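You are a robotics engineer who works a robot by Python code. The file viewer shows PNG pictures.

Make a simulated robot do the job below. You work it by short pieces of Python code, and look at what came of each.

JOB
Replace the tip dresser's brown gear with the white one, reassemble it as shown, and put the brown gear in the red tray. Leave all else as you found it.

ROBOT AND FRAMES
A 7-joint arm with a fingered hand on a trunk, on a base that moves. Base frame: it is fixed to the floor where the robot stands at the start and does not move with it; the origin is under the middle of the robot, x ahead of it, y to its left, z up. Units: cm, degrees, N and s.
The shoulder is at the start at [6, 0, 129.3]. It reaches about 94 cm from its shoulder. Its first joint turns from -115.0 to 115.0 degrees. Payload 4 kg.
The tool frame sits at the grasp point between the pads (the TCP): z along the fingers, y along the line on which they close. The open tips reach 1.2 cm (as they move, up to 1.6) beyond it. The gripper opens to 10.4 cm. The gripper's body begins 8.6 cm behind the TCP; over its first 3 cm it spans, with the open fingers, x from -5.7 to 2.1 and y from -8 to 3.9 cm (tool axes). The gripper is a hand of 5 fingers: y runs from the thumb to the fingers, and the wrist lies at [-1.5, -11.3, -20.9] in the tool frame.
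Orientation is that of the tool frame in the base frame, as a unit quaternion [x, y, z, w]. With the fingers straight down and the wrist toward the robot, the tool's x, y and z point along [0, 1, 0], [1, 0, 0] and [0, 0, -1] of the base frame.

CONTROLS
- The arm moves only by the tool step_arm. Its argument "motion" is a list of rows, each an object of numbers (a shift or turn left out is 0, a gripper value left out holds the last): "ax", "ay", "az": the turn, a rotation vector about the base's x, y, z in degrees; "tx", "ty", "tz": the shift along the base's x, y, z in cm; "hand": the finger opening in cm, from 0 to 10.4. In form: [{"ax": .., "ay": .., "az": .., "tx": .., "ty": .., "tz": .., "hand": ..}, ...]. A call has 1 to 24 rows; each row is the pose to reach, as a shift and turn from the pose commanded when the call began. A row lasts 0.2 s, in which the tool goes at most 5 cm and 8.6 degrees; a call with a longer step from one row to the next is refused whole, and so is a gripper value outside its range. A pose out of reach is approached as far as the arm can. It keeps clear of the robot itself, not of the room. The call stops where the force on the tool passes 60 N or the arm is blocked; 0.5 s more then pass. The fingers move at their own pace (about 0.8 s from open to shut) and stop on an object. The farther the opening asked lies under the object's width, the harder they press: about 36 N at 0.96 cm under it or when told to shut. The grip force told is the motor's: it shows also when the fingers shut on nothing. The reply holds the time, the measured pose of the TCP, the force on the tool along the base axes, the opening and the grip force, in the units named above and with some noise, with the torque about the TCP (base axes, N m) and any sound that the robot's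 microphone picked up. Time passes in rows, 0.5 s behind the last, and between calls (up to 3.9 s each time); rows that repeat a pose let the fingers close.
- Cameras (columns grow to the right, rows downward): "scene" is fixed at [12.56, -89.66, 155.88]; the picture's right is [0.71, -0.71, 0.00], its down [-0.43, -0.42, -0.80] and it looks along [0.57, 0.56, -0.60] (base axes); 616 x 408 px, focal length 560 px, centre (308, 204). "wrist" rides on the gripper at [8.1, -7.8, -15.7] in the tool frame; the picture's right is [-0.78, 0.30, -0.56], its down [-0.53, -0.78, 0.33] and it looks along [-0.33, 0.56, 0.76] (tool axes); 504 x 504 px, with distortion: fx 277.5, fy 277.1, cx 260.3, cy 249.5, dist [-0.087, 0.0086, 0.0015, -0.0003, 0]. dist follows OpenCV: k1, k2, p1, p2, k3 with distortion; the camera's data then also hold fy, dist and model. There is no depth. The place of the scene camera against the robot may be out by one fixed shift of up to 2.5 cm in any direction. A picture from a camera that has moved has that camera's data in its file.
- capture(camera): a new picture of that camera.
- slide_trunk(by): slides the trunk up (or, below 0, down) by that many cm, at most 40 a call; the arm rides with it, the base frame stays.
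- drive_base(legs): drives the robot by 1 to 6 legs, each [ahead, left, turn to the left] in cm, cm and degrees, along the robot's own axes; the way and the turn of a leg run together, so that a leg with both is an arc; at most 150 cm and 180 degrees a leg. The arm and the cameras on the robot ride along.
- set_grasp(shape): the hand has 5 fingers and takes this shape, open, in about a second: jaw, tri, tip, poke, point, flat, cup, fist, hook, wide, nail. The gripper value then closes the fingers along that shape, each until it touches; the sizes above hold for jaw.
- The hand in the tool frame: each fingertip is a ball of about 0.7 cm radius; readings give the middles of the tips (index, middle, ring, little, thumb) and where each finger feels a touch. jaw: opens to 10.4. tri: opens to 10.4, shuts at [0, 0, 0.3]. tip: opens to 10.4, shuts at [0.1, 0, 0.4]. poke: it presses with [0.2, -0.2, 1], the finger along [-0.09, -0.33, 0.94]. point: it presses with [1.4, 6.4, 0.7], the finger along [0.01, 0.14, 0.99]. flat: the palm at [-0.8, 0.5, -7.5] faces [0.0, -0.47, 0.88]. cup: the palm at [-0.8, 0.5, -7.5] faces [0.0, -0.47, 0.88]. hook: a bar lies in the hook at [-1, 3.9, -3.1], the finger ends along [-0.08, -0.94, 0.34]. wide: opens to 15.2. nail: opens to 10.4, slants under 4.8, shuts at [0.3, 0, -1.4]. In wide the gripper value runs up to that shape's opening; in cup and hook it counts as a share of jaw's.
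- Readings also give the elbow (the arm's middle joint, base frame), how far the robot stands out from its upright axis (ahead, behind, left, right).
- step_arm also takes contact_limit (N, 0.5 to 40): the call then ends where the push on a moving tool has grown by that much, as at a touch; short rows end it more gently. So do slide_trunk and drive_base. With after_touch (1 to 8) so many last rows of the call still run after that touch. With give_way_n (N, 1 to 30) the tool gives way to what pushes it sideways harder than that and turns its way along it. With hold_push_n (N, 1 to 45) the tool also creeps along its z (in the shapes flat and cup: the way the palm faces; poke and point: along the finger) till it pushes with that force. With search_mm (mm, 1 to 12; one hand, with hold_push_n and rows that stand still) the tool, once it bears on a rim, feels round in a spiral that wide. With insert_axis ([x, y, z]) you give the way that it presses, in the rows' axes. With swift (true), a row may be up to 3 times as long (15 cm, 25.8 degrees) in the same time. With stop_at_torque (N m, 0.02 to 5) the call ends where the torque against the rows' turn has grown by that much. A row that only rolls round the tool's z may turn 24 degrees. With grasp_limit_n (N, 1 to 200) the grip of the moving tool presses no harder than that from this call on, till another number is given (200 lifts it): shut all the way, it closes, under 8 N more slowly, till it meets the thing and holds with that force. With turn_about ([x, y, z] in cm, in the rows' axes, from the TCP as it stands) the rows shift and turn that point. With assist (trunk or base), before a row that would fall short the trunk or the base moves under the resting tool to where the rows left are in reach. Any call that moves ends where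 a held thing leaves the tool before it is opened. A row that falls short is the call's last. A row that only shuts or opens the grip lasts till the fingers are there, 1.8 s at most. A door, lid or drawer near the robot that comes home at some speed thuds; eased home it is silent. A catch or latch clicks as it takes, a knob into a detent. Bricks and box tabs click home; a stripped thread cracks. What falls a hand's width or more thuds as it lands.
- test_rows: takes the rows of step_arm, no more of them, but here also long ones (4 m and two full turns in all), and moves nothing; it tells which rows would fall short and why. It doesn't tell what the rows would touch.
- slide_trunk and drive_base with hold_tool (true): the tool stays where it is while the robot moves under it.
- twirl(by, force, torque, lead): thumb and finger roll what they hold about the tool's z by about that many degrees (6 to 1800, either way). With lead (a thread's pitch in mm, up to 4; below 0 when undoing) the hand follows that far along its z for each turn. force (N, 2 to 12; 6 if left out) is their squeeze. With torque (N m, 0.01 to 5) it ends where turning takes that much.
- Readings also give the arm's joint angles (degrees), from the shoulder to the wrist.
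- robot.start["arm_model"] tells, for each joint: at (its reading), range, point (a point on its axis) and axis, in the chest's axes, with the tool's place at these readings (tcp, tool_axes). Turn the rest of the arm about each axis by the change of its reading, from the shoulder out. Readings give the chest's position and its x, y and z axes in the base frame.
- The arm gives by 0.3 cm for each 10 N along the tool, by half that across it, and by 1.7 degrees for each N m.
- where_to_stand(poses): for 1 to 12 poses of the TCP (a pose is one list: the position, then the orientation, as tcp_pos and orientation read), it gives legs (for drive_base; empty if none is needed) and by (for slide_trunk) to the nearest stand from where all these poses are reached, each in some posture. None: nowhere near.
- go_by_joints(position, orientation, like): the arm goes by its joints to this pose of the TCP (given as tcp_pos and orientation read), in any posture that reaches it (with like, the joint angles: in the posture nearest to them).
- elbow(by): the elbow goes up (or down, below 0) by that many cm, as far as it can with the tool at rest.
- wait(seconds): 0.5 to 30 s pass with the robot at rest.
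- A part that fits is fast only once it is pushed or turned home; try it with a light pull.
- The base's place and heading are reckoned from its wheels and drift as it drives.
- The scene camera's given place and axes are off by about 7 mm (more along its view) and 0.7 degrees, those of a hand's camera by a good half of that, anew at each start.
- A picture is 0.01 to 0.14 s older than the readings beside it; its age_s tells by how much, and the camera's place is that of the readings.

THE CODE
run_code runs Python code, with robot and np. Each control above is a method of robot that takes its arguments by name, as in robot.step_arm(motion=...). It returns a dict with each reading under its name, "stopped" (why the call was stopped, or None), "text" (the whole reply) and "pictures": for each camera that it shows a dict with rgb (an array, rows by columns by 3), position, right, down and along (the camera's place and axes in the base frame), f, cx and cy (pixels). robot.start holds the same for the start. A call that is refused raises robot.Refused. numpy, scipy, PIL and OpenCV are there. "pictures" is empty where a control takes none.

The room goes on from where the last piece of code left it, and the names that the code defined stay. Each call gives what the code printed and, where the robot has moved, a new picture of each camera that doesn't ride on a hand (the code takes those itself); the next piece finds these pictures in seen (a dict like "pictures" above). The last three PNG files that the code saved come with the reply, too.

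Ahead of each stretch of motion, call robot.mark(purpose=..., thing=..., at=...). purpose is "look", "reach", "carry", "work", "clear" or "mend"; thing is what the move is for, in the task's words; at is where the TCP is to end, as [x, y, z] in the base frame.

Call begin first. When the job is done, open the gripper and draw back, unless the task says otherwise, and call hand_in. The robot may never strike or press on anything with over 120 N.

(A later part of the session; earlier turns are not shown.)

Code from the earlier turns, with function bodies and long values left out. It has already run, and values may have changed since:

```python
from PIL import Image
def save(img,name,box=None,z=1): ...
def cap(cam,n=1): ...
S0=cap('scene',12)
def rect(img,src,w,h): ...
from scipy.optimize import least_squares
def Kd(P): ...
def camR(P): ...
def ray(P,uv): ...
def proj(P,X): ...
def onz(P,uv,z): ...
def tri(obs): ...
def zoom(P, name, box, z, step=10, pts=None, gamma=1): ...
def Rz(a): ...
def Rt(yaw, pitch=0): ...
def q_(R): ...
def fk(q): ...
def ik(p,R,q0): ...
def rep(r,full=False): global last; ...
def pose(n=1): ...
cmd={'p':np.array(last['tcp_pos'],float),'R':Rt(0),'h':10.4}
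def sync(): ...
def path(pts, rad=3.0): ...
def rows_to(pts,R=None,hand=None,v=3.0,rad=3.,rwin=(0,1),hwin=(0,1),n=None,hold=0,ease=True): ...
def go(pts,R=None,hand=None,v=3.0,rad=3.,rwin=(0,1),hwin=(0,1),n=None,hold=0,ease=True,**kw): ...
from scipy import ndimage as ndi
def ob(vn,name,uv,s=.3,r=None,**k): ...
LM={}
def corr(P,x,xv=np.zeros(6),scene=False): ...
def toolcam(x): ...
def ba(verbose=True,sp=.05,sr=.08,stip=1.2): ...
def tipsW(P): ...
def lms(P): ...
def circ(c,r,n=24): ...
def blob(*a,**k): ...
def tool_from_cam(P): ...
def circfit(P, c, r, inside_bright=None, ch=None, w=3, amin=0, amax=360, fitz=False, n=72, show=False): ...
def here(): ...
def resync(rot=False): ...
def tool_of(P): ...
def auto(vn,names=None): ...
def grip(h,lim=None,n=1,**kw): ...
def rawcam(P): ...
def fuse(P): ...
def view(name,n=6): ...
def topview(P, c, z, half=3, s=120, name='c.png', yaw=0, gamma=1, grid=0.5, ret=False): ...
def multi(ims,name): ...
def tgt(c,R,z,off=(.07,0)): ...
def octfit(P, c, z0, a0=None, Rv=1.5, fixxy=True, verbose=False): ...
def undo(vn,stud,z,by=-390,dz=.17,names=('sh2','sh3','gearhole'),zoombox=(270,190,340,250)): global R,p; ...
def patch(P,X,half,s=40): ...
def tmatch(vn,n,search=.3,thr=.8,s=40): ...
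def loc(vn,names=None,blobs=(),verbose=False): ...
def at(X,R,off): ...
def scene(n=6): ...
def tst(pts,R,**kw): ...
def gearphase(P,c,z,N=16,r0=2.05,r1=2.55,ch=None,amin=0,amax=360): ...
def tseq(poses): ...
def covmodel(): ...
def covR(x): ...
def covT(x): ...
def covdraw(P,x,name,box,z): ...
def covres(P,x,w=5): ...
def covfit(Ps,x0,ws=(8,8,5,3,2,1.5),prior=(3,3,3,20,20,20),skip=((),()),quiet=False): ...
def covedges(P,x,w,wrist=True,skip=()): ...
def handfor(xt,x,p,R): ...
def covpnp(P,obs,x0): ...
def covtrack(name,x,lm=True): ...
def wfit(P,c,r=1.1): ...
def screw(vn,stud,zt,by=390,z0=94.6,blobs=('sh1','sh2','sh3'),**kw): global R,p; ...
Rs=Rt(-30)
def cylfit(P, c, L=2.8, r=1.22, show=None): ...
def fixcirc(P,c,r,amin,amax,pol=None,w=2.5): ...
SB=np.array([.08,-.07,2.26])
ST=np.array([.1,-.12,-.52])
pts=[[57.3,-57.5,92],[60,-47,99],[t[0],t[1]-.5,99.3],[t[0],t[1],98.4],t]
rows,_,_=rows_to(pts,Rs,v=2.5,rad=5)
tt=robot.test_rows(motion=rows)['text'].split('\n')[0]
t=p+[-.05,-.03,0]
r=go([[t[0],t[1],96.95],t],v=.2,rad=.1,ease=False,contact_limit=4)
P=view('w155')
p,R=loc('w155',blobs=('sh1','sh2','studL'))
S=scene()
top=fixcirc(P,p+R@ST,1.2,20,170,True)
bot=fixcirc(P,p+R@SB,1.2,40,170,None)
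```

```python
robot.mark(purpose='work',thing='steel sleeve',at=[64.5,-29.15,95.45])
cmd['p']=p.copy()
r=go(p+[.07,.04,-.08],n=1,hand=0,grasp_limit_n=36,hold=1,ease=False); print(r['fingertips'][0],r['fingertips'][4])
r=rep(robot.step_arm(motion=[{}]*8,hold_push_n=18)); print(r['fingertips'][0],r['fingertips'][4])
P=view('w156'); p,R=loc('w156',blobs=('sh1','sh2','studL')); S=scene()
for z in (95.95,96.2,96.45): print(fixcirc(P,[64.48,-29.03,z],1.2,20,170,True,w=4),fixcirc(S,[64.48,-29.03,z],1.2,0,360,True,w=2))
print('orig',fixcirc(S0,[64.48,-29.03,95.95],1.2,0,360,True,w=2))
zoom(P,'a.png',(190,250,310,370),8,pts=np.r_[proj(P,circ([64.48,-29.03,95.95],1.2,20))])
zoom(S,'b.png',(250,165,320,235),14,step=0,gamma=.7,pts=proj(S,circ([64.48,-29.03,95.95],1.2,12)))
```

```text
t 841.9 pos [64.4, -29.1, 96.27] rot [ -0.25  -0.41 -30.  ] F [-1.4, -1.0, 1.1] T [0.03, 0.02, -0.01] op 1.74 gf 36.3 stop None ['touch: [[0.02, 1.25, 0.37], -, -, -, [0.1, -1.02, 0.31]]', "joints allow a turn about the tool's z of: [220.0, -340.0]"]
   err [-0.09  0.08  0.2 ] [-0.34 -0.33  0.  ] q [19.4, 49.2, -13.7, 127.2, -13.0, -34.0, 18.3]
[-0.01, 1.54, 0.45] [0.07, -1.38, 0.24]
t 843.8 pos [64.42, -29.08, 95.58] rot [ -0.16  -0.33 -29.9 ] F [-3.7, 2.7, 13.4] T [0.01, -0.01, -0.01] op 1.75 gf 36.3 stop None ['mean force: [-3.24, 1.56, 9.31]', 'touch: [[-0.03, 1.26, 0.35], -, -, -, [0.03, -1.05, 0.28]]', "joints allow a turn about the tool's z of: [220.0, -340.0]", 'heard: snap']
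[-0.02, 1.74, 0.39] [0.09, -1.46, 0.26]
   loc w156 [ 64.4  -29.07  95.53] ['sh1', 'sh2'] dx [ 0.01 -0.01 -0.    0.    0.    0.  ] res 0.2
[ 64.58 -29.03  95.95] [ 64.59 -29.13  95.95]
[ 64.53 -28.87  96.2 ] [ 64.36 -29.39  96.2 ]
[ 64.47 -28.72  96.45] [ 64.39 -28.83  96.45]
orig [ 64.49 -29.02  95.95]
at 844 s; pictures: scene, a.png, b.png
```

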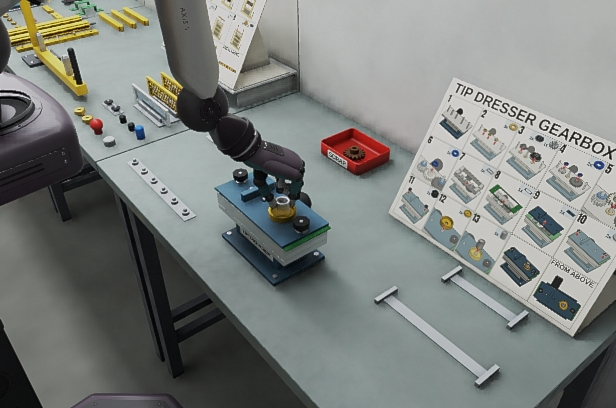

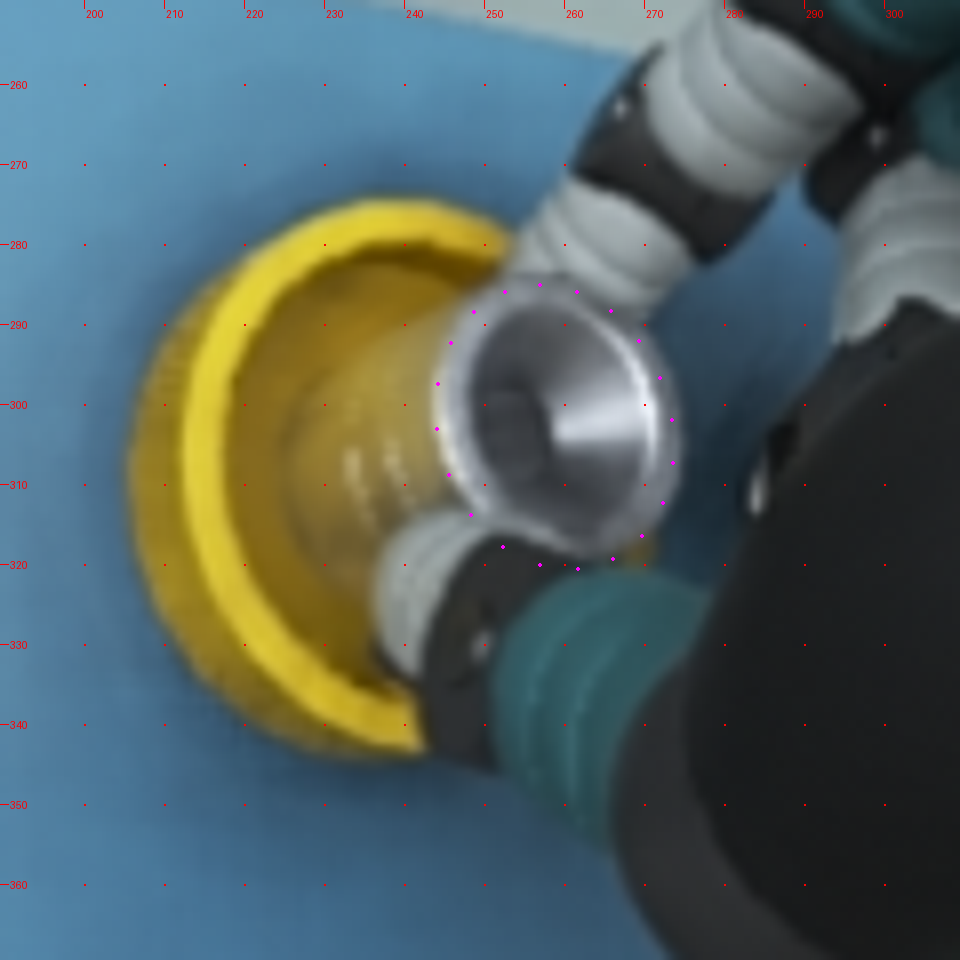

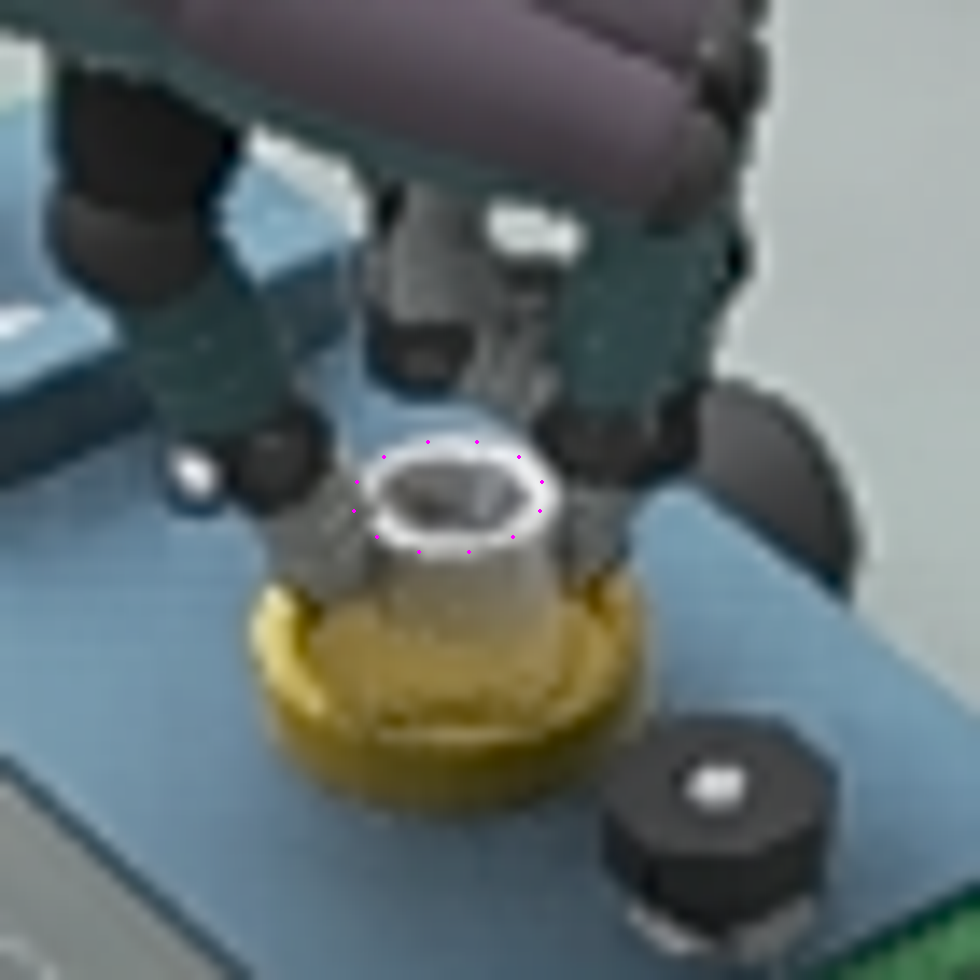

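```python
rows=[dict(tx=-.06*k/3,ty=.03*k/3,tz=.55*k/3) for k in (1,2,3)]; rows+=[dict(rows[-1])]*2
r=rep(robot.step_arm(motion=rows)); print(r['fingertips'][0],r['fingertips'][4])
P=view('w157'); p,R=loc('w157',blobs=('sh1','sh2','studL')); S=scene()
print(fixcirc(P,[64.48,-29.03,95.95],1.2,20,170,True,w=4),fixcirc(S,[64.48,-29.03,95.95],1.2,0,360,True,w=2))
zoom(S,'b.png',(250,165,320,235),14,step=0,gamma=.7,pts=proj(S,circ([64.48,-29.03,95.95],1.2,12)))
```

```text
t 844.8 pos [64.3, -29.05, 95.59] rot [ -0.25  -0.25 -29.9 ] F [-3.7, 0.9, 3.0] T [0.01, 0.03, -0.02] op 1.75 gf 36.1 stop None ['mean force: [-3.35, -0.03, 3.16]', 'touch: [[0.06, 1.28, 0.36], -, -, -, [0.02, -1.06, 0.25]]', "joints allow a turn about the tool's z of: [220.0, -340.0]"]
[-0.03, 1.63, 0.32] [0.09, -1.46, 0.26]
   loc w157 [ 64.41 -29.07  95.61] ['sh1', 'sh2'] dx [ 0.03 -0.   -0.01 -0.    0.01  0.  ] res 0.3
[ 64.56 -29.03  95.95] [ 64.57 -29.14  95.95]
at 845 s; pictures: scene, b.png
```

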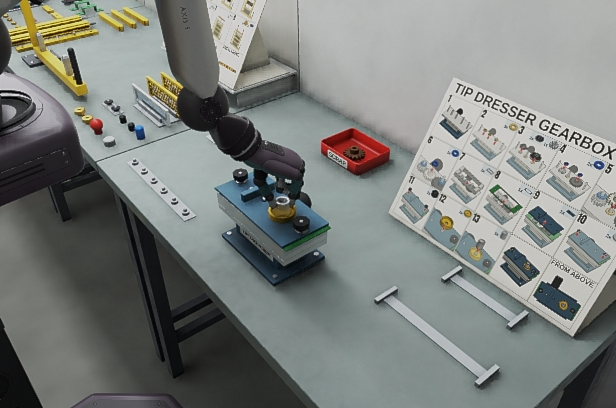

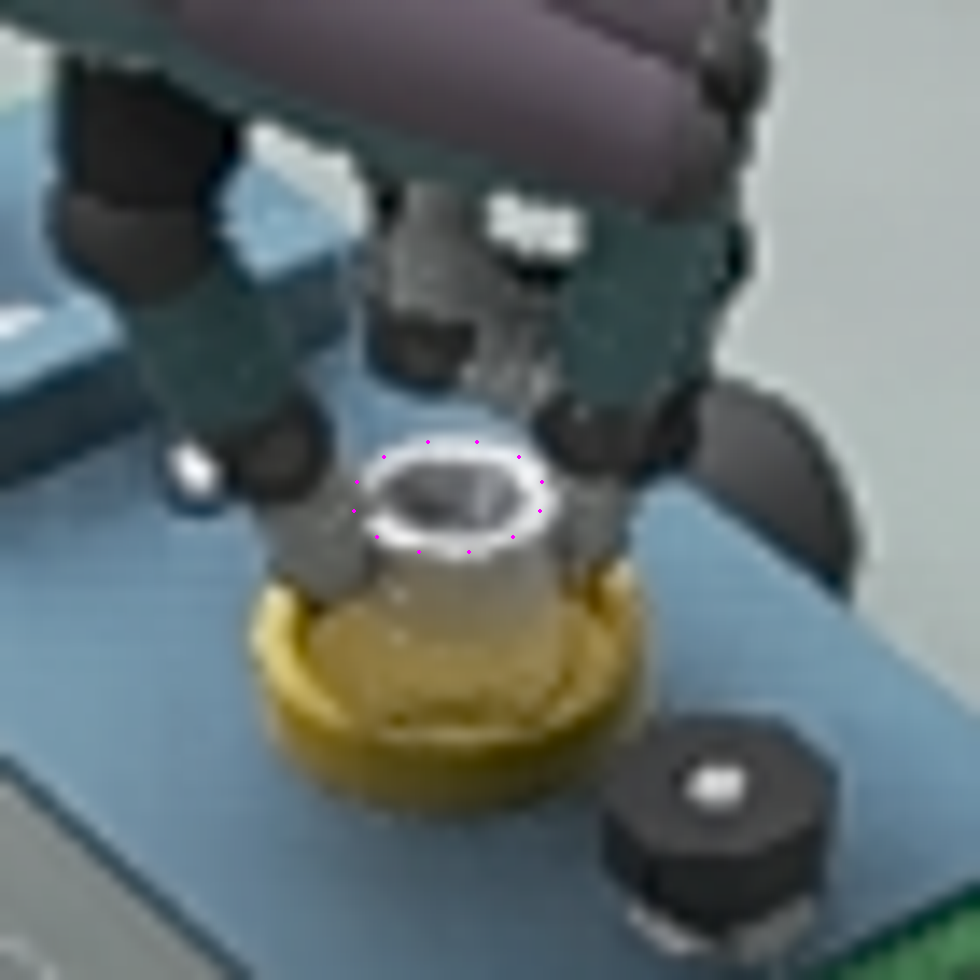

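```python
rows=[dict(tx=-.05*k/2,tz=.37*k/2) for k in (1,2)]; rows+=[dict(rows[-1])]*2
r=rep(robot.step_arm(motion=rows)); print(r['fingertips'][0],r['fingertips'][4])
P=view('w158'); p,R=loc('w158',blobs=('sh1','sh2','studL')); S=scene()
print(fixcirc(P,[64.48,-29.03,95.95],1.2,20,170,True,w=4),fixcirc(S,[64.48,-29.03,95.95],1.2,0,360,True,w=2))
zoom(S,'b.png',(250,165,320,235),14,step=0,gamma=.7,pts=proj(S,circ([64.48,-29.03,95.95],1.2,12)))
```

```text
t 845.7 pos [64.26, -29.05, 95.7] rot [ -0.16  -0.16 -29.9 ] F [-0.2, 0.7, -7.2] T [0.0, -0.01, -0.02] op 1.74 gf 35.8 stop None ['mean force: [-0.91, 0.4, -5.31]', 'touch: [[0.01, 1.31, 0.45], -, -, -, [-0.04, -1.03, 0.28]]', "joints allow a turn about the tool's z of: [220.0, -340.0]"]
[0.06, 1.74, 0.29] [0.1, -1.38, 0.17]
   loc w158 [ 64.34 -29.06  95.7 ] ['sh1', 'sh2'] dx [-0.02 -0.03 -0.02  0.01 -0.01  0.01] res 0.5
[ 64.56 -29.05  95.95] [ 64.53 -29.09  95.95]
at 846 s; pictures: scene, b.png
```

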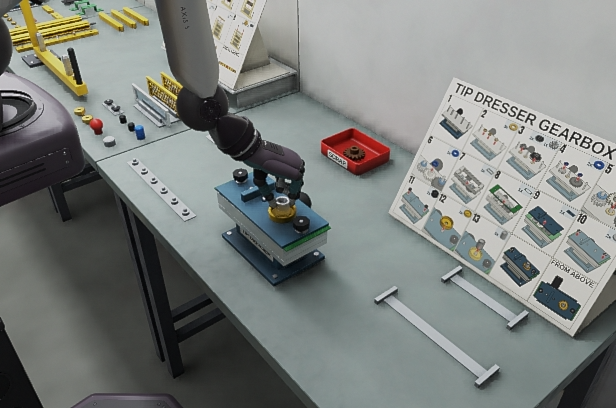

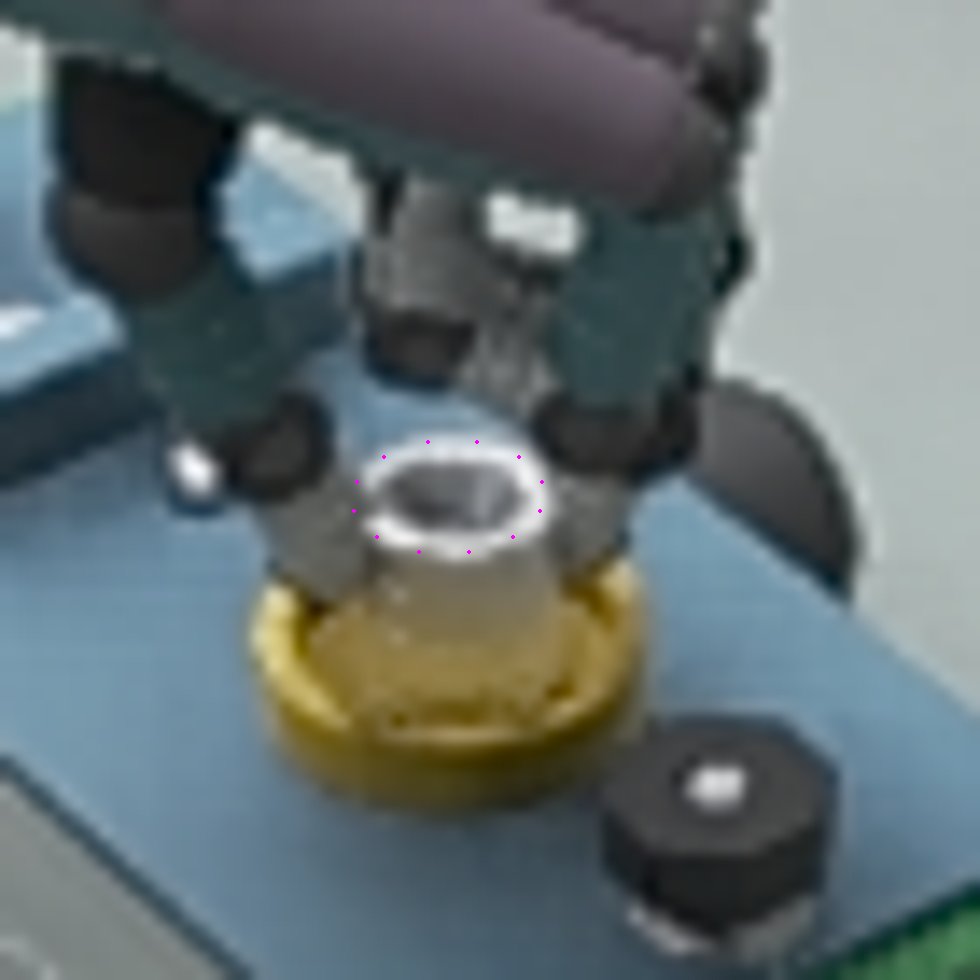

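```python
robot.mark(purpose='clear',thing='steel sleeve',at=[54,-24,110])
r=rep(robot.step_arm(motion=[dict(tz=-.2,hand=4.2)]*3))
cmd['p']=np.array(r['tcp_pos']); cmd['R']=Rs.copy(); p=cmd['p'].copy()
pts=[[p[0],p[1],101],[54,-24,110]]
rows,_,_=rows_to(pts,Rt(-15),v=3,rad=3,rwin=(.3,1)); tt=robot.test_rows(motion=rows)['text'].split('\n')[0]; print(len(rows),tt)
r=go(pts,Rt(-15),v=3,rad=3,rwin=(.3,1),hand=8,hwin=(.3,1))
P=view('w159'); p,R=loc('w159',blobs=('sh1','sh2','studL','studR')); S=scene()
print('sleeve now',fixcirc(S,[64.48,-29.03,95.95],1.2,0,360,True,w=2),'orig',fixcirc(S0,[64.48,-29.03,95.95],1.2,0,360,True,w=2))
Image.fromarray(P['rgb']).resize((1008,1008),Image.BICUBIC).save('a.png')
W=Image.new('RGB',(1400,1120))
for i,Q in enumerate((S0,S)):
    W.paste(Image.fromarray(Q['rgb']).crop((200,150,340,290)).resize((700,700),Image.BICUBIC),(i*700,0))
    W.paste(Image.fromarray(Q['rgb']).resize((634,420),Image.BICUBIC),(i*700,700))
W.save('b.png')
```

```text
t 847.0 pos [64.37, -29.08, 95.59] rot [ -0.25  -0.25 -29.9 ] F [0.3, 0.0, 0.4] T [-0.02, 0.02, -0.03] op 4.32 gf 0.1 stop None ['mean force: [-0.22, 0.38, -0.47]', "joints allow a turn about the tool's z of: [220.0, -340.0]"]
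9 every row is in reach
t 850.1 pos [54.01, -24.12, 110.14] rot [  0.     0.   -14.95] F [-0.1, -0.3, -0.3] T [-0.01, -0.01, -0.01] op 7.84 gf 0.0 stop None ["joints allow a turn about the tool's z of: [0.0, -320.0]"]
   err [ 0.01 -0.12  0.14] [0.   0.   0.05] q [40.5, 8.8, -5.1, 148.1, -62.6, -21.0, 36.1]
   loc w159 [ 54.06 -24.1  110.15] ['boltNL', 'boltNR', 'stripNR', 'stripFR', 'sh1', 'sh2', 'studL', 'studR'] dx [-0.   -0.01 -0.01  0.   -0.01  0.01] res 0.5
sleeve now [ 64.52 -28.99  95.95] orig [ 64.49 -29.02  95.95]
at 850 s; pictures: scene, a.png, b.png
```

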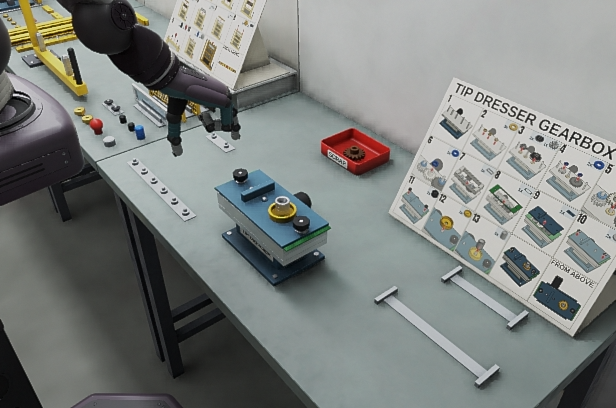

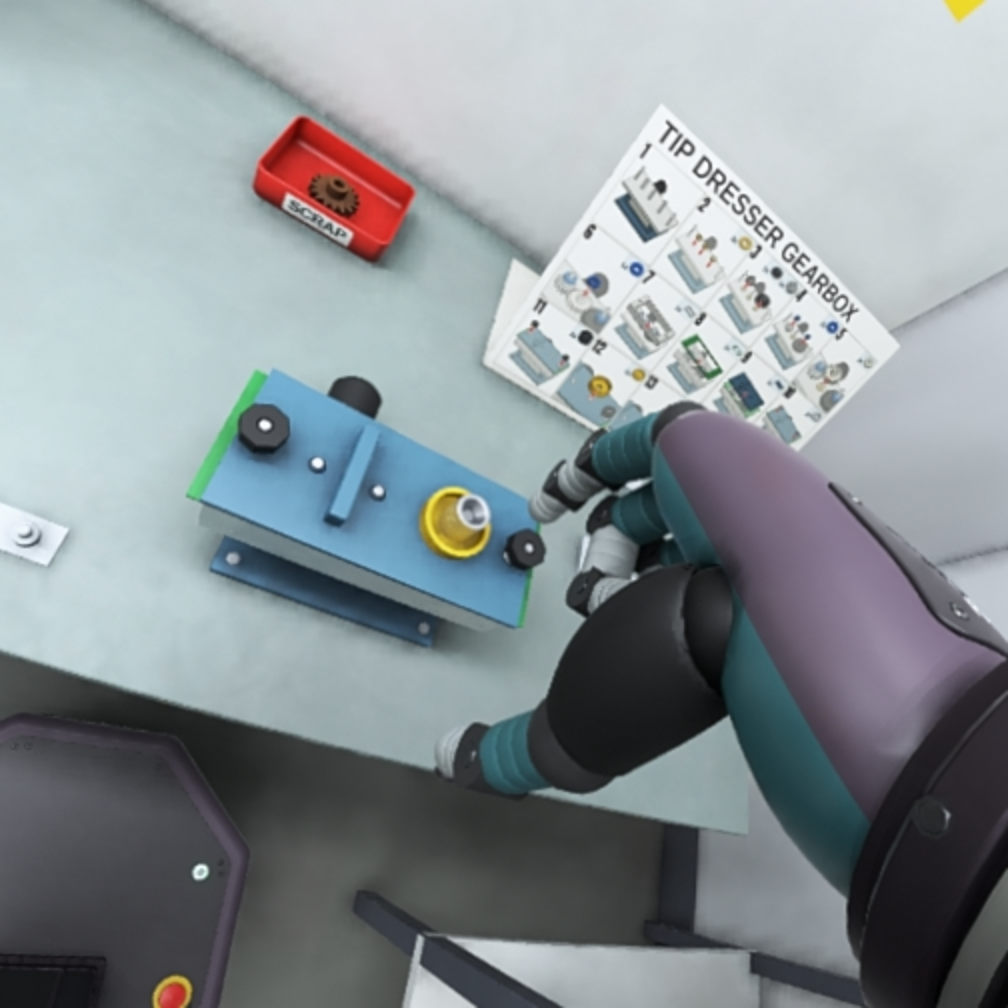

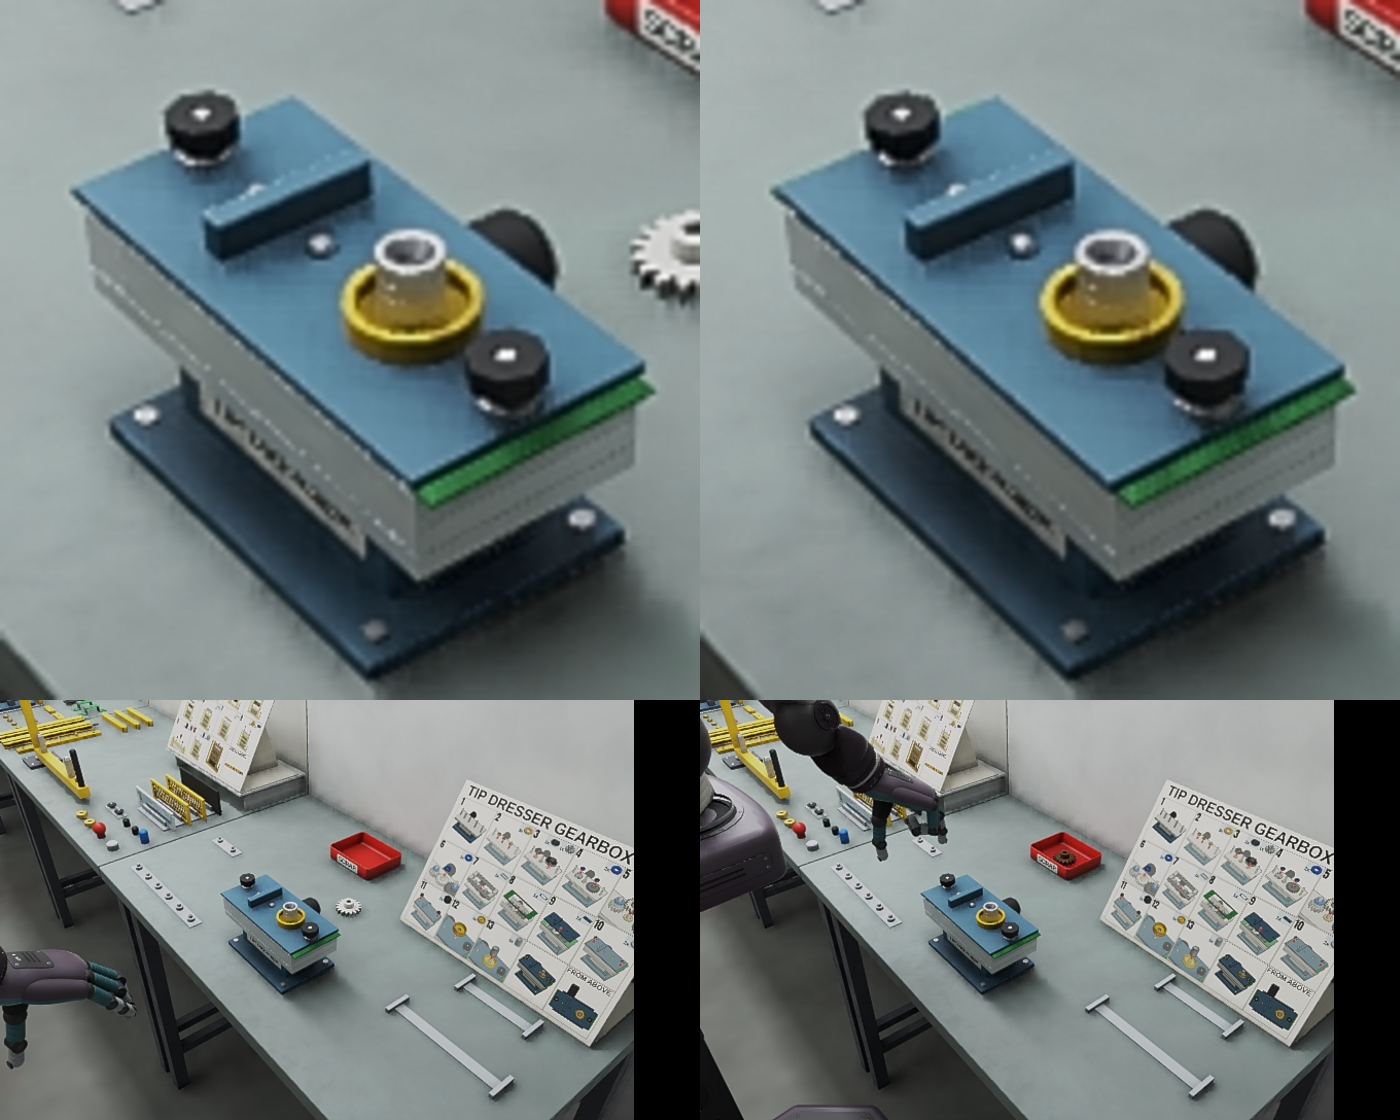

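Request:
hand_in()

```text
Handed in.
```

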